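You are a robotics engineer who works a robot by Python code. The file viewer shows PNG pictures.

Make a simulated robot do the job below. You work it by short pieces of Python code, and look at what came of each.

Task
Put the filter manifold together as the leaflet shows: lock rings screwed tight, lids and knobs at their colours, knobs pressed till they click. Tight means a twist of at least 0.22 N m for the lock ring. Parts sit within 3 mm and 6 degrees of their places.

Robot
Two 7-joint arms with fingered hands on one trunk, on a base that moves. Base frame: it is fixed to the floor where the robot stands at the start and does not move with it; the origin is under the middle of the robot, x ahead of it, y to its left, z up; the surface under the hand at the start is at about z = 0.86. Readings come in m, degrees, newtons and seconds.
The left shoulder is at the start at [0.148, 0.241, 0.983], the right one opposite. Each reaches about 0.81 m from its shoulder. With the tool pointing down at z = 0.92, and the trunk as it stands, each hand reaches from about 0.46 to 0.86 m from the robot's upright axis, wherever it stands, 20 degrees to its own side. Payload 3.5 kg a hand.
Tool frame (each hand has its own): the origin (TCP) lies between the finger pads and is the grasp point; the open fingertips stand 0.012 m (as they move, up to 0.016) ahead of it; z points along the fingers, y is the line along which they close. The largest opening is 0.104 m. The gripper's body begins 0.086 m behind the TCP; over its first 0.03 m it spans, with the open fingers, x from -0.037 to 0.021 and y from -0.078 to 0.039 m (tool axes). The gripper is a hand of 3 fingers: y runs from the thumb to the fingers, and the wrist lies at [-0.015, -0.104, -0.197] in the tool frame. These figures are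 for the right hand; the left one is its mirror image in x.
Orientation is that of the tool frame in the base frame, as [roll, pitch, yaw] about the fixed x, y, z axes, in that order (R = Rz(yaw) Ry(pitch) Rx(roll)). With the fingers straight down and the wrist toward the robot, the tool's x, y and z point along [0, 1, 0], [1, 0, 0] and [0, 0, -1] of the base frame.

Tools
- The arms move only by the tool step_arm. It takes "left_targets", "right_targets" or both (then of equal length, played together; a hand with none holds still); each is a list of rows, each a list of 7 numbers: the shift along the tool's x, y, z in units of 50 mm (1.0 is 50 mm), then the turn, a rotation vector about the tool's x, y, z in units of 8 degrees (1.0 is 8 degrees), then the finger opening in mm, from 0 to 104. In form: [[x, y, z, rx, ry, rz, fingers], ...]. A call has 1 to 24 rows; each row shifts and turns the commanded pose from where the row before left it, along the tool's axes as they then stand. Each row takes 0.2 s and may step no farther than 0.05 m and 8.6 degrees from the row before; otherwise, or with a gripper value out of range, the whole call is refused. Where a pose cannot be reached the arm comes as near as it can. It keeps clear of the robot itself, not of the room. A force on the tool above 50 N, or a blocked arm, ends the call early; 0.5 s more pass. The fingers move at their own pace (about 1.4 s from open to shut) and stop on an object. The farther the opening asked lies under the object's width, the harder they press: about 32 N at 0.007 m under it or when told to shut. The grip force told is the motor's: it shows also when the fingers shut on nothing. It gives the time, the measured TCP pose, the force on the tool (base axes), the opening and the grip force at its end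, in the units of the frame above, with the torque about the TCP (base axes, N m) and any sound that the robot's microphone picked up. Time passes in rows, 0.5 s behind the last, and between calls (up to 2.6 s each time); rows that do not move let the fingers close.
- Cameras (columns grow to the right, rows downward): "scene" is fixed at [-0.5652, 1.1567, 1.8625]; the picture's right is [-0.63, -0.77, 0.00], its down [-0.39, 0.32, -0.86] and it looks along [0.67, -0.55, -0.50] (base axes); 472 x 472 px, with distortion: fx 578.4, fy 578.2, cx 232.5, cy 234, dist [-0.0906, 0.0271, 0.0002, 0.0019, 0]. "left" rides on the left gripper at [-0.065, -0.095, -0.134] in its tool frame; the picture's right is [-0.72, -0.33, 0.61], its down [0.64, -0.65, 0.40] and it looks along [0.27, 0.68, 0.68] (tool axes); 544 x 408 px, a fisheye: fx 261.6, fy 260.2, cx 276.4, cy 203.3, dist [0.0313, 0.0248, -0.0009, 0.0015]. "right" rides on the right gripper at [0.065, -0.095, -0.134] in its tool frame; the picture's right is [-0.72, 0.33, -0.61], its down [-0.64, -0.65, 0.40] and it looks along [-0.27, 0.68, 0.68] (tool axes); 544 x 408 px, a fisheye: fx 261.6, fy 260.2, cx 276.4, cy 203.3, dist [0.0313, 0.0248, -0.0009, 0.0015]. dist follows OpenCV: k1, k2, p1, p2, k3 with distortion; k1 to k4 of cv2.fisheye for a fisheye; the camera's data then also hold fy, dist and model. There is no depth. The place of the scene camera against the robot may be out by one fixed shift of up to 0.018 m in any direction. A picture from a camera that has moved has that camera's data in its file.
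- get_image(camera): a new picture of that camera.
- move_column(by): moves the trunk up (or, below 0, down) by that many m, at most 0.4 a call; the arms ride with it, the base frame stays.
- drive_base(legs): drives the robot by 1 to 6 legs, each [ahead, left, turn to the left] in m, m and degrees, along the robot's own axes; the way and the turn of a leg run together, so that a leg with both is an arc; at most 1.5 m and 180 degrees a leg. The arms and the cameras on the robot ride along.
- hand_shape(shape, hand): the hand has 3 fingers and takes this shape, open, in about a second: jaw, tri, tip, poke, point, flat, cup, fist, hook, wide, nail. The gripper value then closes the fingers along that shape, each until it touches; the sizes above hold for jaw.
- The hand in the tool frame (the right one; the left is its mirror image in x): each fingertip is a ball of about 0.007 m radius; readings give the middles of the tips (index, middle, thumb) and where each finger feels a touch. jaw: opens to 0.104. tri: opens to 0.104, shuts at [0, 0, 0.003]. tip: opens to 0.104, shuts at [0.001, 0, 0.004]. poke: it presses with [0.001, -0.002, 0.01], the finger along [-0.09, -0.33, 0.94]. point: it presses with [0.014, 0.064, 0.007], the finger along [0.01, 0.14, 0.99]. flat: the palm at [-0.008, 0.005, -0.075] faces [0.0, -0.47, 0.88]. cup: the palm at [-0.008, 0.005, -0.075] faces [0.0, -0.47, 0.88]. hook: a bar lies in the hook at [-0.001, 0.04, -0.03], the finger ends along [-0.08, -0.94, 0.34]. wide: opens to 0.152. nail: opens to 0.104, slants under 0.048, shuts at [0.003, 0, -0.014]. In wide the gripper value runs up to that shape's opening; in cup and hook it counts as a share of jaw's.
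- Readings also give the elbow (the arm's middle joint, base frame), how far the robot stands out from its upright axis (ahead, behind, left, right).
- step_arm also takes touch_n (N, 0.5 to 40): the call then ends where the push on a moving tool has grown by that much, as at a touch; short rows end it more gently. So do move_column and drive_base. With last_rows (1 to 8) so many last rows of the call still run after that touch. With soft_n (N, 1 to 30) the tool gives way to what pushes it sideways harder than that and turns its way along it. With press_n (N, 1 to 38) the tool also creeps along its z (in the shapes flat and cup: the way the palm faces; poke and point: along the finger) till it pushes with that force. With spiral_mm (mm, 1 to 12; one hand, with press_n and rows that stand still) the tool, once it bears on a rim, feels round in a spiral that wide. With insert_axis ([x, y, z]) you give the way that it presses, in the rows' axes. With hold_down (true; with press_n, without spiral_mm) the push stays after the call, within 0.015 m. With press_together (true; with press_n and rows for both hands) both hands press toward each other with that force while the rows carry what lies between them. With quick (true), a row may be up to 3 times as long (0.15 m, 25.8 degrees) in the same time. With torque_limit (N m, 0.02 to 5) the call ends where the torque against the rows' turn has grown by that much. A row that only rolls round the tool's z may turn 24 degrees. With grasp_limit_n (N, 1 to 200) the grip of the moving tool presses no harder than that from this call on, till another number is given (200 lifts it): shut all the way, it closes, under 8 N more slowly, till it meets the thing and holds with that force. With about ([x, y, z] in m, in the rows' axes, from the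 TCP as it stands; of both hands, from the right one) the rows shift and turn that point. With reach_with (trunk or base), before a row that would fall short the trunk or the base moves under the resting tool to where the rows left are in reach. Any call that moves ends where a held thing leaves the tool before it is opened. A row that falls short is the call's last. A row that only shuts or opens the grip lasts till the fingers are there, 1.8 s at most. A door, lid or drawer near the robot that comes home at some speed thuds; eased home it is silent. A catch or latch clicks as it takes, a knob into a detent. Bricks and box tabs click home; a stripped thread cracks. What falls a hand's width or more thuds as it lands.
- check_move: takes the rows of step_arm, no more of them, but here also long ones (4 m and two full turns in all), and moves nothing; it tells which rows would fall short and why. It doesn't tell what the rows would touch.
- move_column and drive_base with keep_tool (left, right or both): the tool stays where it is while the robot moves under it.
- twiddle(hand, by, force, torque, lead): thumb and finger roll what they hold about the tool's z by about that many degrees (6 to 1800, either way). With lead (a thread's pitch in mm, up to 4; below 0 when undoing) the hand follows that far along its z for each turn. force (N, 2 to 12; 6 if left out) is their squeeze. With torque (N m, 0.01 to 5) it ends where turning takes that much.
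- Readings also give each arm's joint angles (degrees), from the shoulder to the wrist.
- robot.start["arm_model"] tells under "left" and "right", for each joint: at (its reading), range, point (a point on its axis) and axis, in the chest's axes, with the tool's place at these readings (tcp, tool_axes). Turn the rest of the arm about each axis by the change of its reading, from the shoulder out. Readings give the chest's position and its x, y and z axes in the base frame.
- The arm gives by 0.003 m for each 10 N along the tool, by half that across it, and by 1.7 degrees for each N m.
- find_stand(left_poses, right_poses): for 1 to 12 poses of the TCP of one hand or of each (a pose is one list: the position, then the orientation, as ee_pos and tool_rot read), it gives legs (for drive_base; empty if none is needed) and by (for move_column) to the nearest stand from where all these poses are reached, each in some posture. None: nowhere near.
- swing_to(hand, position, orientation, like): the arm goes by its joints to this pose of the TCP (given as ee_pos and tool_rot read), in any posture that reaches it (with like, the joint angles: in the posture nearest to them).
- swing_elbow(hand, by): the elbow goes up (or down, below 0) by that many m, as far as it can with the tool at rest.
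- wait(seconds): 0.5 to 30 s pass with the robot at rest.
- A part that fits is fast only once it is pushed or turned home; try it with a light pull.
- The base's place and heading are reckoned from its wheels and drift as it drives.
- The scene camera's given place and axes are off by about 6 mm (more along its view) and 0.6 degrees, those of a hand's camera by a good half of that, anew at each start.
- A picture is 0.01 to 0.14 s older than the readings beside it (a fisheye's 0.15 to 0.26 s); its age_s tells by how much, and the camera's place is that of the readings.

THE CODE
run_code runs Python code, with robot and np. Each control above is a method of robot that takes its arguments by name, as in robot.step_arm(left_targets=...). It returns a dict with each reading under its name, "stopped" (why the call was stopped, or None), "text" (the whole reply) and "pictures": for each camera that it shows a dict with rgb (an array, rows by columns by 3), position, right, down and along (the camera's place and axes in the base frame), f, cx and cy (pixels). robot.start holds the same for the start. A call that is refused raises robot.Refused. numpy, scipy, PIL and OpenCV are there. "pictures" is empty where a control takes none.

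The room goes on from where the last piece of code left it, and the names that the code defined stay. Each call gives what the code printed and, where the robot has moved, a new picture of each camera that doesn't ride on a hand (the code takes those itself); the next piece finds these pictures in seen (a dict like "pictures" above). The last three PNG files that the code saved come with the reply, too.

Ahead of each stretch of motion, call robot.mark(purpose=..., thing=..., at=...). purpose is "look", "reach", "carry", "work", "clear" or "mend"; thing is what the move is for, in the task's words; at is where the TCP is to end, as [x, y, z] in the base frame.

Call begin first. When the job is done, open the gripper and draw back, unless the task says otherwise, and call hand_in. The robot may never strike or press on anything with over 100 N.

Request:
begin()

```text
The code runs in /workdir/runs/start0.
clock: 0.0
left_ee_pos: [0.4442, 0.3525, 1.1543]
left_tool_rot: [180.0, 0.0, 90.0]
left_wrist_force: [0.2, 0.8, 0.9]
left_moment: [0.0, -0.02, 0.02]
left_grip_width: 0.1034
left_gripper_force: 0.0
left_shape: jaw
left_fingertips: [[-0.0055, 0.0581, 0.0029], [0.0108, 0.0588, 0.0044], [0.0003, -0.0594, 0.0026]]
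left_joint angles: [165.8, 61.8, -79.4, 94.8, 101.5, -115.2, 36.4]
left_elbow: [0.2426, 0.4943, 1.1232]
right_ee_pos: [0.4641, -0.089, 1.1919]
right_tool_rot: [-179.9, -0.1, 90.0]
right_wrist_force: [0.1, 0.0, -0.1]
right_moment: [0.01, -0.02, -0.02]
right_grip_width: 0.1036
right_gripper_force: 0.0
right_shape: jaw
right_fingertips: [[0.006, 0.0579, 0.0033], [-0.0107, 0.0584, 0.0041], [-0.0001, -0.0589, 0.0017]]
right_joint angles: [161.1, 20.1, -70.6, 81.0, 99.3, -115.2, 65.1]
right_elbow: [0.3318, -0.3194, 1.2134]
trunk travel left (down, up): [-0.084, 0.67]
robot x, y, heading: [-0.0002, -0.0004, 0.3]
stands out: [0.54, 0.24, 0.56, 0.392]
chest position: [0.1307, -0.0006, 0.9907]
chest axes: [[0.9329, 0.0, -0.36], [0.0, 1.0, 0.0], [0.36, 0.0, 0.9329]]
at 0 s; pictures: scene
```

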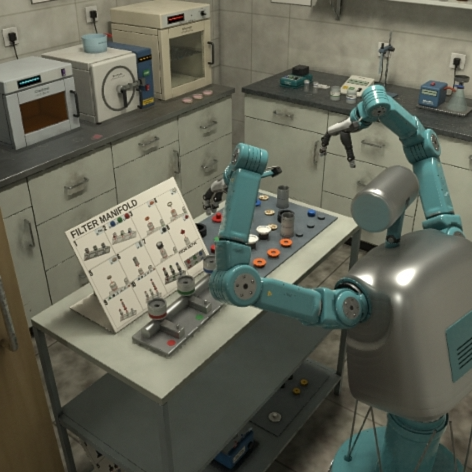

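```python
from PIL import Image
import cv2, json
print(robot.start.keys())
def save(p,name,scale=1,crop=None):
    im=Image.fromarray(p['rgb'] if isinstance(p,dict) else p)
    if crop: im=im.crop(crop)
    if scale!=1: im=im.resize((int(im.width*scale),int(im.height*scale)),Image.LANCZOS)
    im.save(name)
r=robot.get_image(camera='left'); print(r.keys()); print(r['text'])
L0=r['pictures']['left']
print({k:v for k,v in L0.items() if k!='rgb'})
R0=robot.get_image(camera='right')['pictures']['right']
S0=robot.get_image(camera='scene')['pictures']['scene']
print({k:v for k,v in S0.items() if k!='rgb'})
save(L0,'l.png',2);save(R0,'r.png',2);save(S0,'s.png',4,(40,160,360,380))
print(robot.start['arm_model'])
```

```text
dict_keys(['stopped', 'text', 'clock', 'left_ee_pos', 'left_tool_rot', 'left_wrist_force', 'left_moment', 'left_grip_width', 'left_gripper_force', 'left_shape', 'left_fingertips', 'left_joint angles', 'left_elbow', 'right_ee_pos', 'right_tool_rot', 'right_wrist_force', 'right_moment', 'right_grip_width', 'right_gripper_force', 'right_shape', 'right_fingertips', 'right_joint angles', 'right_elbow', 'trunk travel left (down, up)', 'robot x, y, heading', 'stands out', 'chest position', 'chest axes', 'pictures', 'arm_model'])
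dict_keys(['stopped', 'text', 'taken', 'pictures'])
taken
{'position': array([0.349 , 0.2859, 1.2895]), 'right': array([-0.3263, -0.7202, -0.6123]), 'down': array([-0.6532,  0.6399, -0.4046]), 'along': array([ 0.6832,  0.2679, -0.6793]), 'f': 261.6, 'cx': 276.4, 'cy': 203.3, 'fy': 260.2, 'dist': array([ 0.0313,  0.0248, -0.0009,  0.0015]), 'model': 'fisheye', 'age_s': 0.209}
{'position': array([-0.5652,  1.1567,  1.8625]), 'right': array([-0.6323, -0.7748,  0.    ]), 'down': array([-0.3901,  0.3184, -0.864 ]), 'along': array([ 0.6694, -0.5462, -0.5036]), 'f': 578.4, 'cx': 232.5, 'cy': 234.0, 'fy': 578.2, 'dist': array([-0.0906,  0.0271,  0.0002,  0.0019,  0.    ]), 'model': 'radial', 'age_s': 0.064}
{'left': {'at': [165.83, 61.83, -79.41, 94.84, 101.49, -115.17, 36.38], 'range': [[-66.0, 170.0], [-23.0, 147.0], [-147.0, 147.0], [2.0, 144.0], [-164.0, 164.0], [-115.0, 115.0], [-172.0, 172.0]], 'point': [[0.02, 0.1735, 0.0], [0.02, 0.2405, 0.0], [0.0305, 0.3203, 0.0414], [0.0558, 0.4931, 0.1635], [0.0614, 0.4694, 0.2539], [0.0659, 0.3678, 0.4135], [0.1126, 0.3678, 0.3845]], 'axis': [[0.0, -1.0, 0.0], [-0.9696, 0.0, 0.2448], [-0.1155, -0.8816, -0.4577], [0.9927, -0.0868, -0.0835], [-0.024, 0.5367, -0.8434], [-0.3134, -0.8052, -0.5035], [-0.849, 0.0, 0.5284]], 'slides': [False, False, False, False, False, False, False], 'tcp': [0.2344, 0.3527, 0.2671], 'tool_axes': [[0.0, 1.0, 0.0], [0.9329, 0.0, 0.36], [0.36, 0.0, -0.9329]]}, 'right': {'at': [161.1, 20.13, -70.56, 81.0, 99.27, -115.17, 65.08], 'range': [[-66.0, 170.0], [-23.0, 147.0], [-147.0, 147.0], [2.0, 144.0], [-164.0, 164.0], [-115.0, 115.0], [-172.0, 172.0]], 'point': [[0.02, -0.1735, 0.0], [0.02, -0.2405, 0.0], [0.0475, -0.2717, 0.0804], [0.1057, -0.3189, 0.2798], [0.1011, -0.2595, 0.3521], [0.0709, -0.1042, 0.4559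], [0.1176, -0.1042, 0.4269]], 'axis': [[0.0, -1.0, 0.0], [0.9461, 0.0, -0.3239], [0.3041, -0.3442, 0.8883], [-0.9293, -0.3124, 0.1971], [-0.1595, 0.8206, 0.5488], [0.4785, -0.422, 0.77], [0.8493, -0.0001, -0.5279]], 'slides': [False, False, False, False, False, False, False], 'tcp': [0.2394, -0.0891, 0.3096], 'tool_axes': [[0.0005, 1.0, 0.0005], [0.9327, -0.0006, 0.3606], [0.3606, 0.0003, -0.9327]]}}
at 0 s; pictures: l.png, r.png, s.png
```

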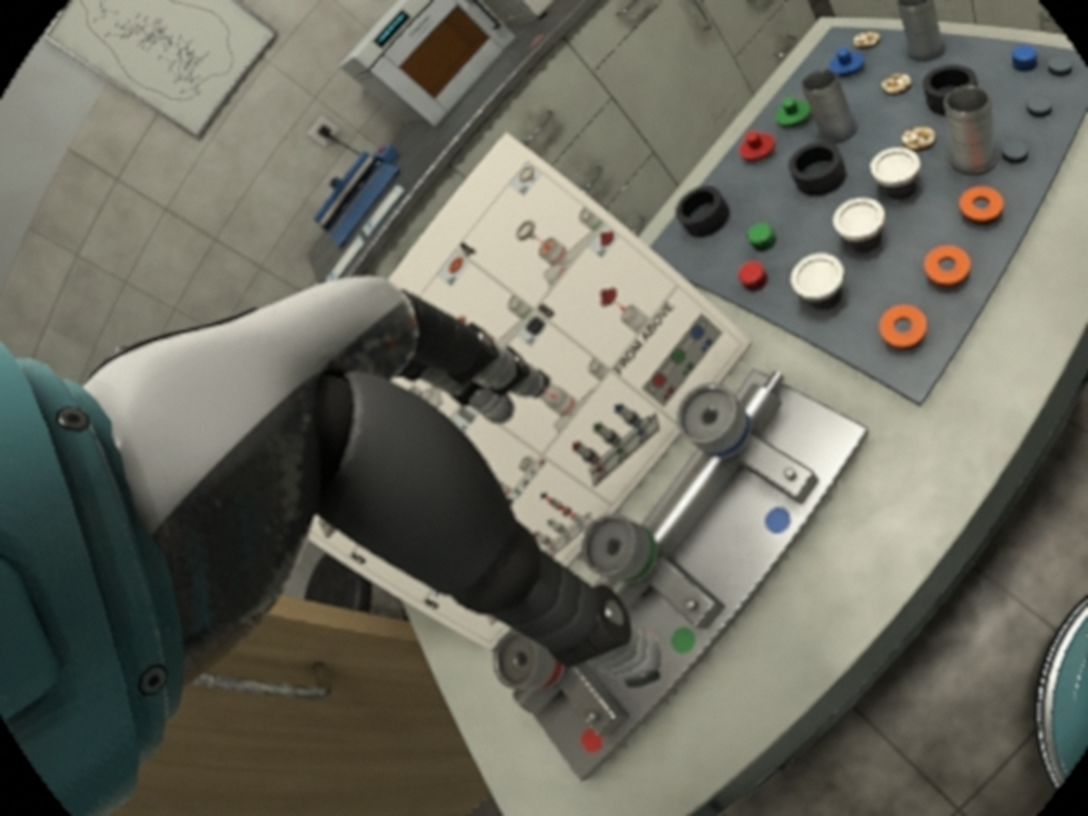

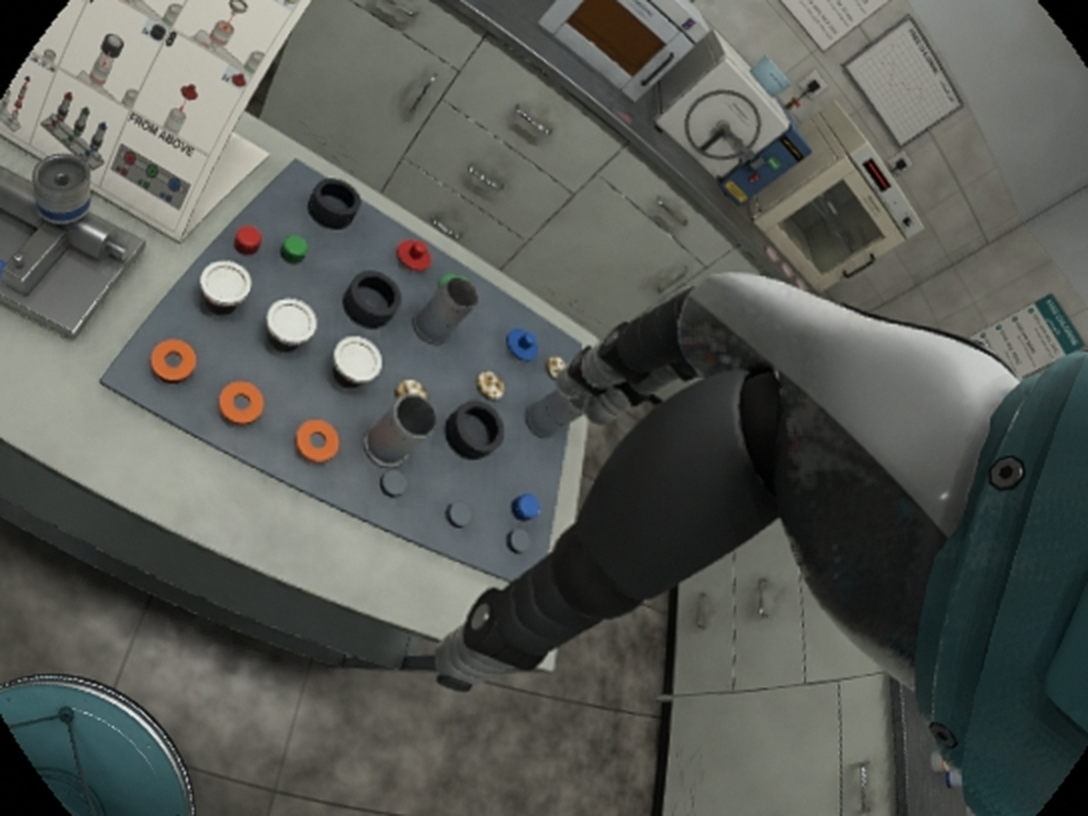

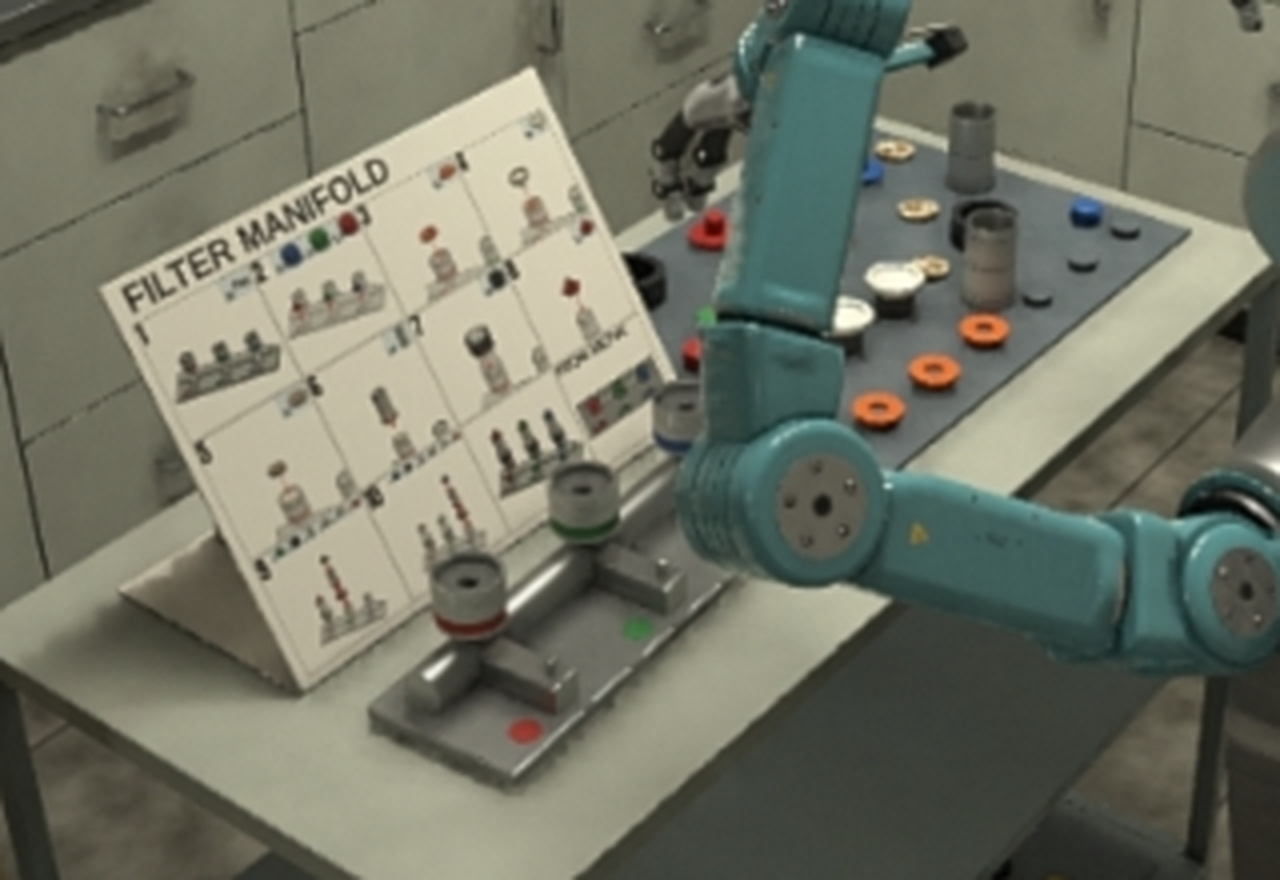

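```python
from scipy.spatial.transform import Rotation as Rot
from scipy.optimize import least_squares
np.set_printoptions(precision=4,suppress=True,linewidth=150)
def camR(p): return np.array([p['right'],p['down'],p['along']]).T
def proj(p,X):
    X=np.asarray(X,float); sh=X.shape[:-1]; X=X.reshape(-1,3)
    c=(X-p['position'])@camR(p); d=p['dist']
    if p['model']=='fisheye':
        r=np.hypot(c[:,0],c[:,1])+1e-12; th=np.arctan2(r,c[:,2])
        td=th*(1+d[0]*th**2+d[1]*th**4+d[2]*th**6+d[3]*th**8)
        x=c[:,0]/r*td;y=c[:,1]/r*td
    else:
        a=c[:,0]/c[:,2];b=c[:,1]/c[:,2];r2=a*a+b*b
        k=1+d[0]*r2+d[1]*r2**2+d[4]*r2**3
        x=a*k+2*d[2]*a*b+d[3]*(r2+2*a*a);y=b*k+d[2]*(r2+2*b*b)+2*d[3]*a*b
    return np.stack([p['f']*x+p['cx'],p['fy']*y+p['cy']],-1).reshape(sh+(2,))
def ray(p,uv):
    uv=np.asarray(uv,float); sh=uv.shape[:-1]; uv=uv.reshape(-1,2)
    x=(uv[:,0]-p['cx'])/p['f'];y=(uv[:,1]-p['cy'])/p['fy'];d=p['dist']
    if p['model']=='fisheye':
        td=np.hypot(x,y)+1e-12;th=td.copy()
        for i in range(30):
            f=th*(1+d[0]*th**2+d[1]*th**4+d[2]*th**6+d[3]*th**8)-td
            g=1+3*d[0]*th**2+5*d[1]*th**4+7*d[2]*th**6+9*d[3]*th**8
            th=th-f/g
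        c=np.stack([x/td*np.sin(th),y/td*np.sin(th),np.cos(th)],-1)
    else:
        K=np.array([[p['f'],0,p['cx']],[0,p['fy'],p['cy']],[0,0,1]])
        n=cv2.undistortPoints(uv.reshape(-1,1,2),K,np.array(d)).reshape(-1,2)
        c=np.c_[n,np.ones(len(n))];c/=np.linalg.norm(c,axis=1)[:,None]
    w=c@camR(p).T; w/=np.linalg.norm(w,axis=1)[:,None]
    return w.reshape(sh+(3,))
def onz(p,uv,z):
    d=ray(p,uv); t=(z-p['position'][2])/d[...,2]
    return p['position']+d*t[...,None]
def tri(obs):
    A=np.zeros((3,3));b=np.zeros(3)
    for p,uv in obs:
        d=ray(p,uv);M=np.eye(3)-np.outer(d,d);A+=M;b+=M@p['position']
    X=np.linalg.solve(A,b)
    return X,[np.round(proj(p,X)-np.array(uv),1) for p,uv in obs]
def warp(p,X):
    uv=proj(p,X).astype(np.float32)
    return cv2.remap(p['rgb'],uv[...,0],uv[...,1],cv2.INTER_CUBIC)
def ortho(p,z,x0,x1,y0,y1,res=0.0005,grid=0.05):
    # picture: up = +x, left=+y
    xs=np.arange(x1,x0,-res);ys=np.arange(y1,y0,-res)
    X=np.stack(list(np.meshgrid(xs,ys,indexing='ij'))+[np.full((len(xs),len(ys)),z)],-1)
    im=warp(p,X).copy()
    if grid:
        for x in np.arange(np.ceil(x0/grid)*grid,x1,grid):
            r=int(round((x1-x)/res)); cv2.line(im,(0,r),(12,r),(255,255,0),1);cv2.putText(im,'%.3f'%x,(14,r+4),0,0.4,(255,255,0),1)
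            for y in np.arange(np.ceil(y0/grid)*grid,y1,grid):
                c=int(round((y1-y)/res)); cv2.drawMarker(im,(c,r),(255,255,0),cv2.MARKER_CROSS,5,1)
        for y in np.arange(np.ceil(y0/grid)*grid,y1,grid):
            c=int(round((y1-y)/res)); cv2.line(im,(c,0),(c,12),(255,255,0),1);cv2.putText(im,'%.3f'%y,(c-20,24),0,0.4,(255,255,0),1)
    return im
def view(p,X,half=0.05,n=600,up=(0,0,1)):
    # pinhole view at X, returns image and virtual cam
    X=np.asarray(X,float);a=X-p['position'];D=np.linalg.norm(a);a/=D
    r=np.cross(a,up);r/=np.linalg.norm(r);d=np.cross(a,r)
    g=(np.arange(n)-(n-1)/2)/(n/2)*half
    P=X+g[None,:,None]*r+g[:,None,None]*d
    im=warp(p,P)
    return dict(rgb=im,position=p['position'],right=r,down=d,along=a,f=D*(n/2)/half,fy=D*(n/2)/half,cx=(n-1)/2,cy=(n-1)/2,dist=np.zeros(5),model='radial')
for nm,l,r_ in [('or1',(903,326),(173,360)),('or2',(947,265),(241,402)),('or3',(981,204),(317,441)),('redknob',(751,272),(247,237)),('blueknob',(1024,54),(527,506)),('bluecup',(709,415),(62,177)),('matcorner',(921,402),(102,382)),('leafcorner',(750,343),(181,238)),('plate',(866,429),(73,332))]:
    print(nm,tri([(L0,(np.array(l)-.5)/2),(R0,(np.array(r_)-.5)/2)]))
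def s4(u,v): return np.array([40+(u-1.5)/4,160+(v-1.5)/4])
for nm,l,s in [('or1',(903,326),(878,408)),('or3',(981,204),(984,328)),('leaftop',(506,132),(532,68)),('leafbl',(492,648),(303,692)),('greencup',(614,546),(582,490)),('redcup',(520,659),(467,581)),('reddot',(591,740),(525,731)),('greendot',(683,640),(637,628))]:
    print(nm,tri([(L0,(np.array(l)-.5)/2),(S0,s4(*s))]))
save(ortho(L0,0.865,0.3,0.85,-0.35,0.6,0.0007),'l.png');save(ortho(R0,0.865,0.3,0.85,-0.35,0.6,0.0007),'r.png')
```

```text
or1 (array([0.5507, 0.1352, 0.8895]), [array([0.4, 0.4]), array([ 0.3, -0.4])])
or2 (array([0.5638, 0.0649, 0.8904]), [array([0.4, 0.3]), array([ 0.3, -0.4])])
or3 (array([ 0.5833, -0.0087,  0.8904]), [array([0.6, 0.5]), array([ 0.4, -0.6])])
redknob (array([0.7021, 0.1888, 0.8938]), [array([0.9, 0.7]), array([ 0.6, -0.9])])
blueknob (array([ 0.6704, -0.2179,  0.8967]), [array([0.8, 0.6]), array([ 0.5, -0.8])])
bluecup (array([0.5671, 0.3078, 0.9567]), [array([0.2, 0.2]), array([ 0.1, -0.2])])
matcorner (array([0.4969, 0.1689, 0.8745]), [array([0.3, 0.3]), array([ 0.2, -0.3])])
leafcorner (array([0.6555, 0.2387, 0.8744]), [array([-0.3, -0.3]), array([-0.3,  0.4])])
plate (array([0.5074, 0.2185, 0.8834]), [array([0.3, 0.3]), array([ 0.2, -0.3])])
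or1 (array([0.5589, 0.1309, 0.8766]), [array([-0.5, -0. ]), array([0.2, 0.1])])
or3 (array([ 0.5926, -0.0164,  0.8784]), [array([-0.7,  0.3]), array([ 0.4, -0.1])])
leaftop (array([0.8079, 0.2738, 1.1248]), [array([0.9, 1.5]), array([-0., -1.])])
leafbl (array([0.5602, 0.6448, 0.8615]), [array([0.7, 0.4]), array([-0.5, -0.4])])
greencup (array([0.5349, 0.4287, 0.9438]), [array([0.3, 0.2]), array([-0.2, -0.1])])
redcup (array([0.4958, 0.5485, 0.946 ]), [array([0.6, 0.3]), array([-0.4, -0.2])])
reddot (array([0.4209, 0.5587, 0.8741]), [array([0.6, 0.3]), array([-0.5, -0.2])])
greendot (array([0.4598, 0.4393, 0.8742]), [array([0.2, 0.1]), array([-0.1, -0. ])])
at 0 s; pictures: l.png, r.png
```

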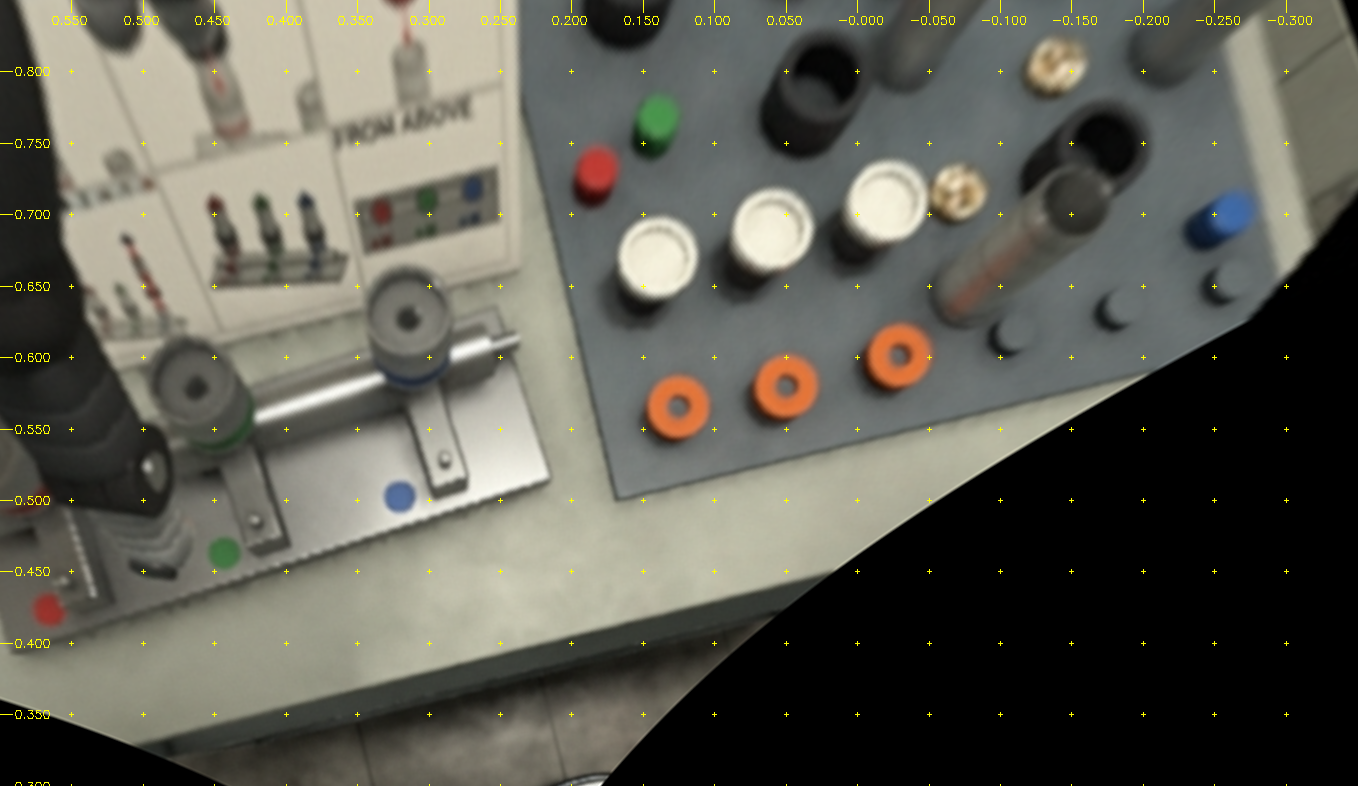

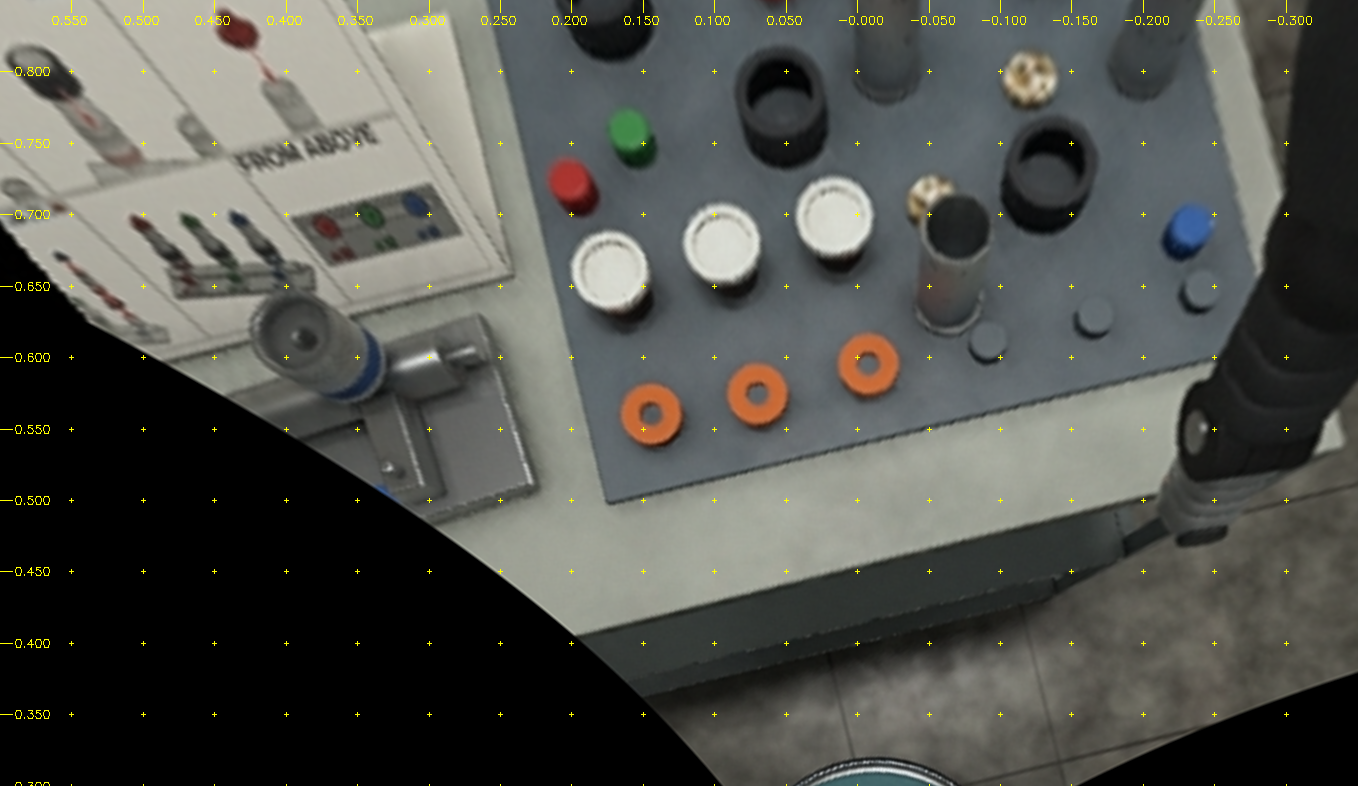

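```python
BL=np.array([0.553,0.645,0.868]);BR=np.array([0.657,0.2387,0.870]);TR=np.array([0.803,0.274,1.128])
def leaf(p,u0=0,u1=1,v0=0,v1=1,W=1400):
    ex=BR-BL;ey=TR-BR
    H=int(W*np.linalg.norm(ey)*(v1-v0)/np.linalg.norm(ex)/(u1-u0))
    u=np.linspace(u0,u1,W);v=np.linspace(v1,v0,H)
    X=BL+u[None,:,None]*ex+v[:,None,None]*ey
    return warp(p,X)
def avg(cam,n=8):
    ps=[robot.get_image(camera=cam)['pictures'][cam] for i in range(n)]
    p=dict(ps[-1]);p['rgb']=np.mean([q['rgb'] for q in ps],0).round().astype(np.uint8)
    p['nd']=np.std([q['rgb'].astype(float) for q in ps],0).mean()
    return p
S0=avg('scene');L0=avg('left');R0=avg('right');print(S0['nd'],L0['nd'],R0['nd'])
save(leaf(S0,-.05,1.05,-.05,1.05),'s.png');save(leaf(L0,-.05,1.05,-.05,1.05),'l.png');save(leaf(R0,-.05,1.05,-.05,1.05),'r.png')
```

```text
0.6972618116582429 3.85254724210894 3.6973550971702243
at 0 s; pictures: s.png, l.png, r.png
```

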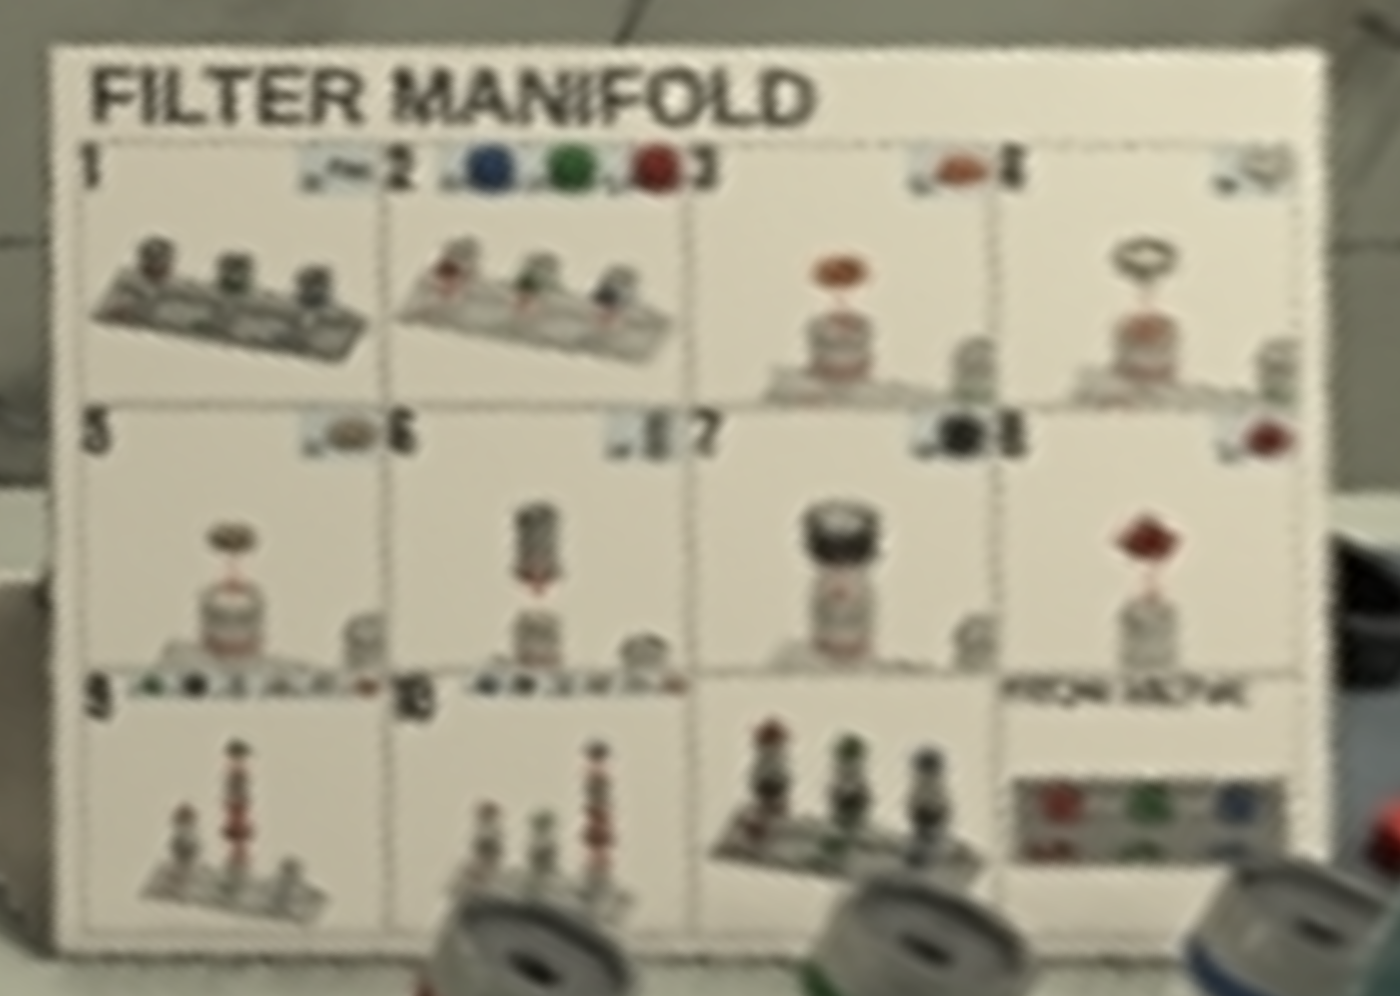

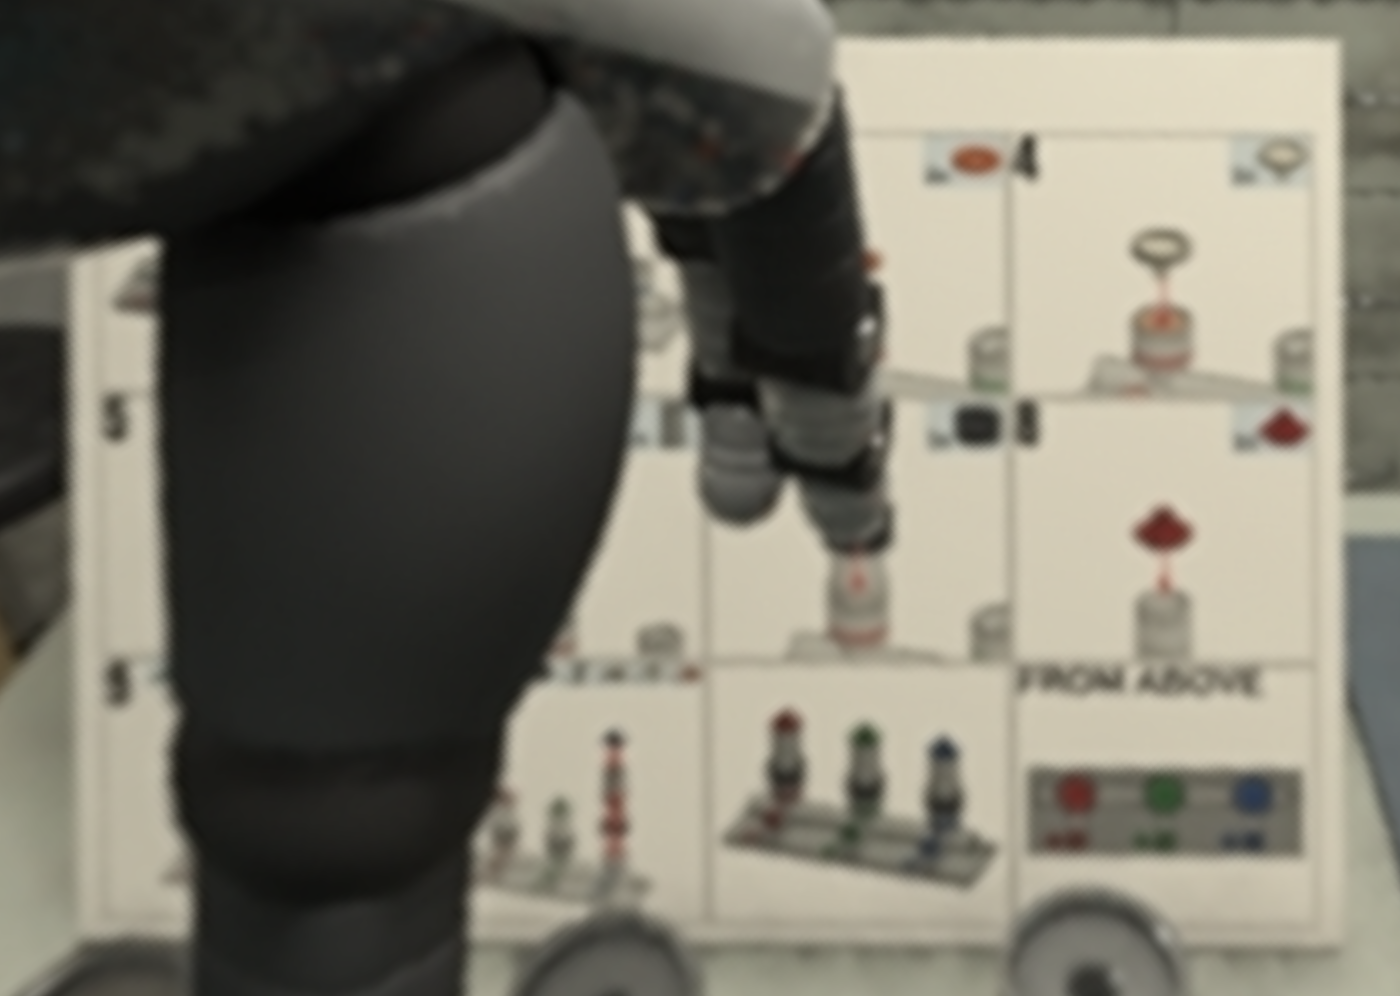

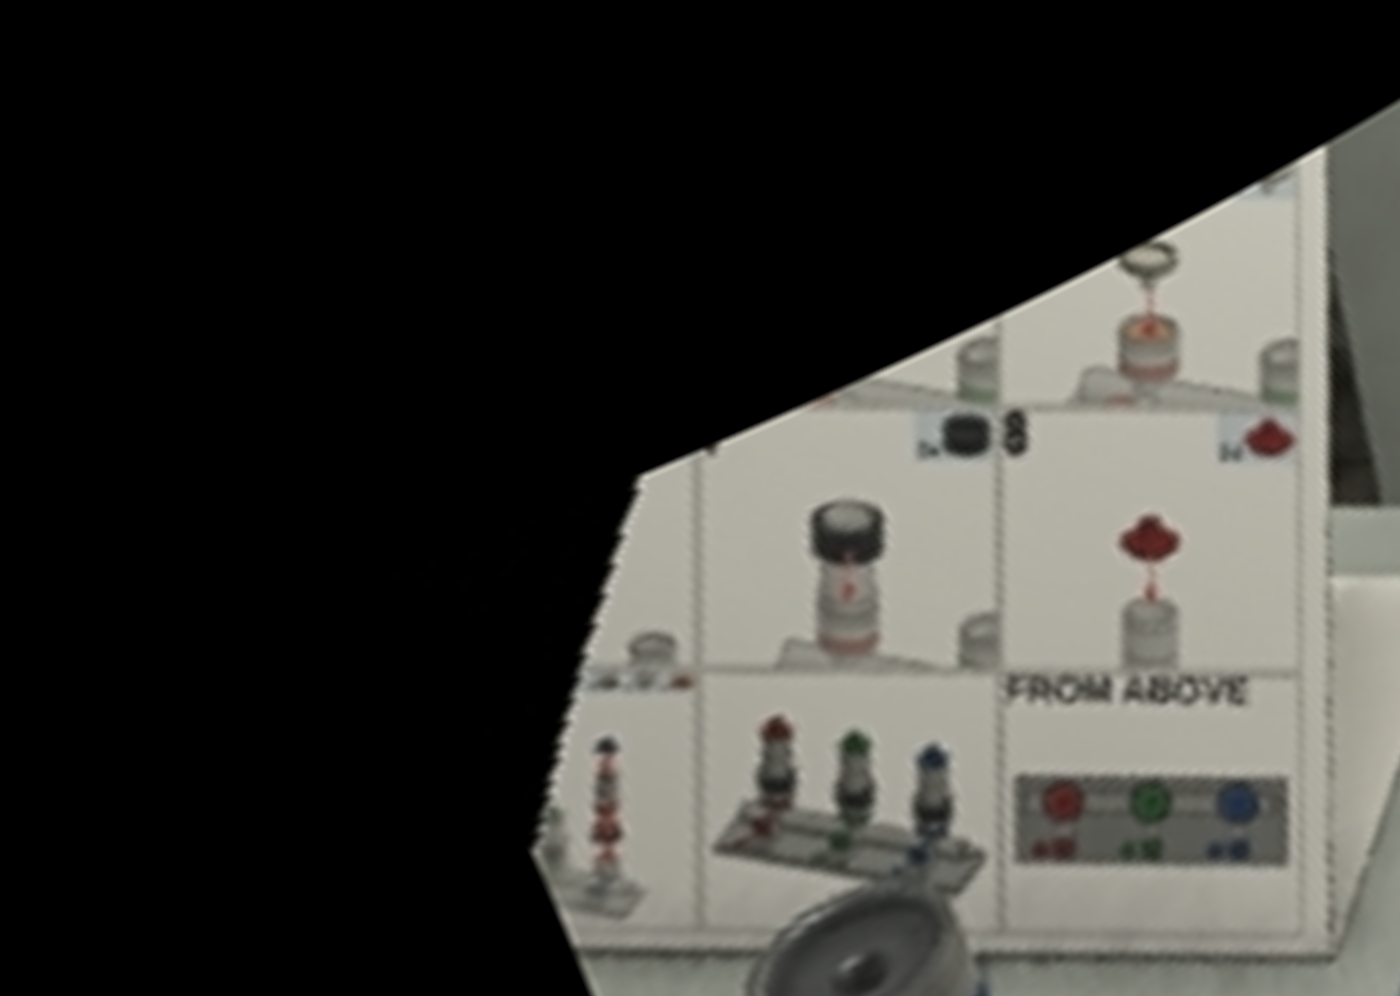

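```python
save(view(R0,[0.70,0.0,0.88],0.27,1400),'r.png')
save(view(L0,[0.70,0.0,0.88],0.25,1400),'l.png')
save(view(S0,[0.70,-0.08,0.88],0.2,1200),'s.png')
```

```text
at 0 s; pictures: r.png, l.png, s.png
```

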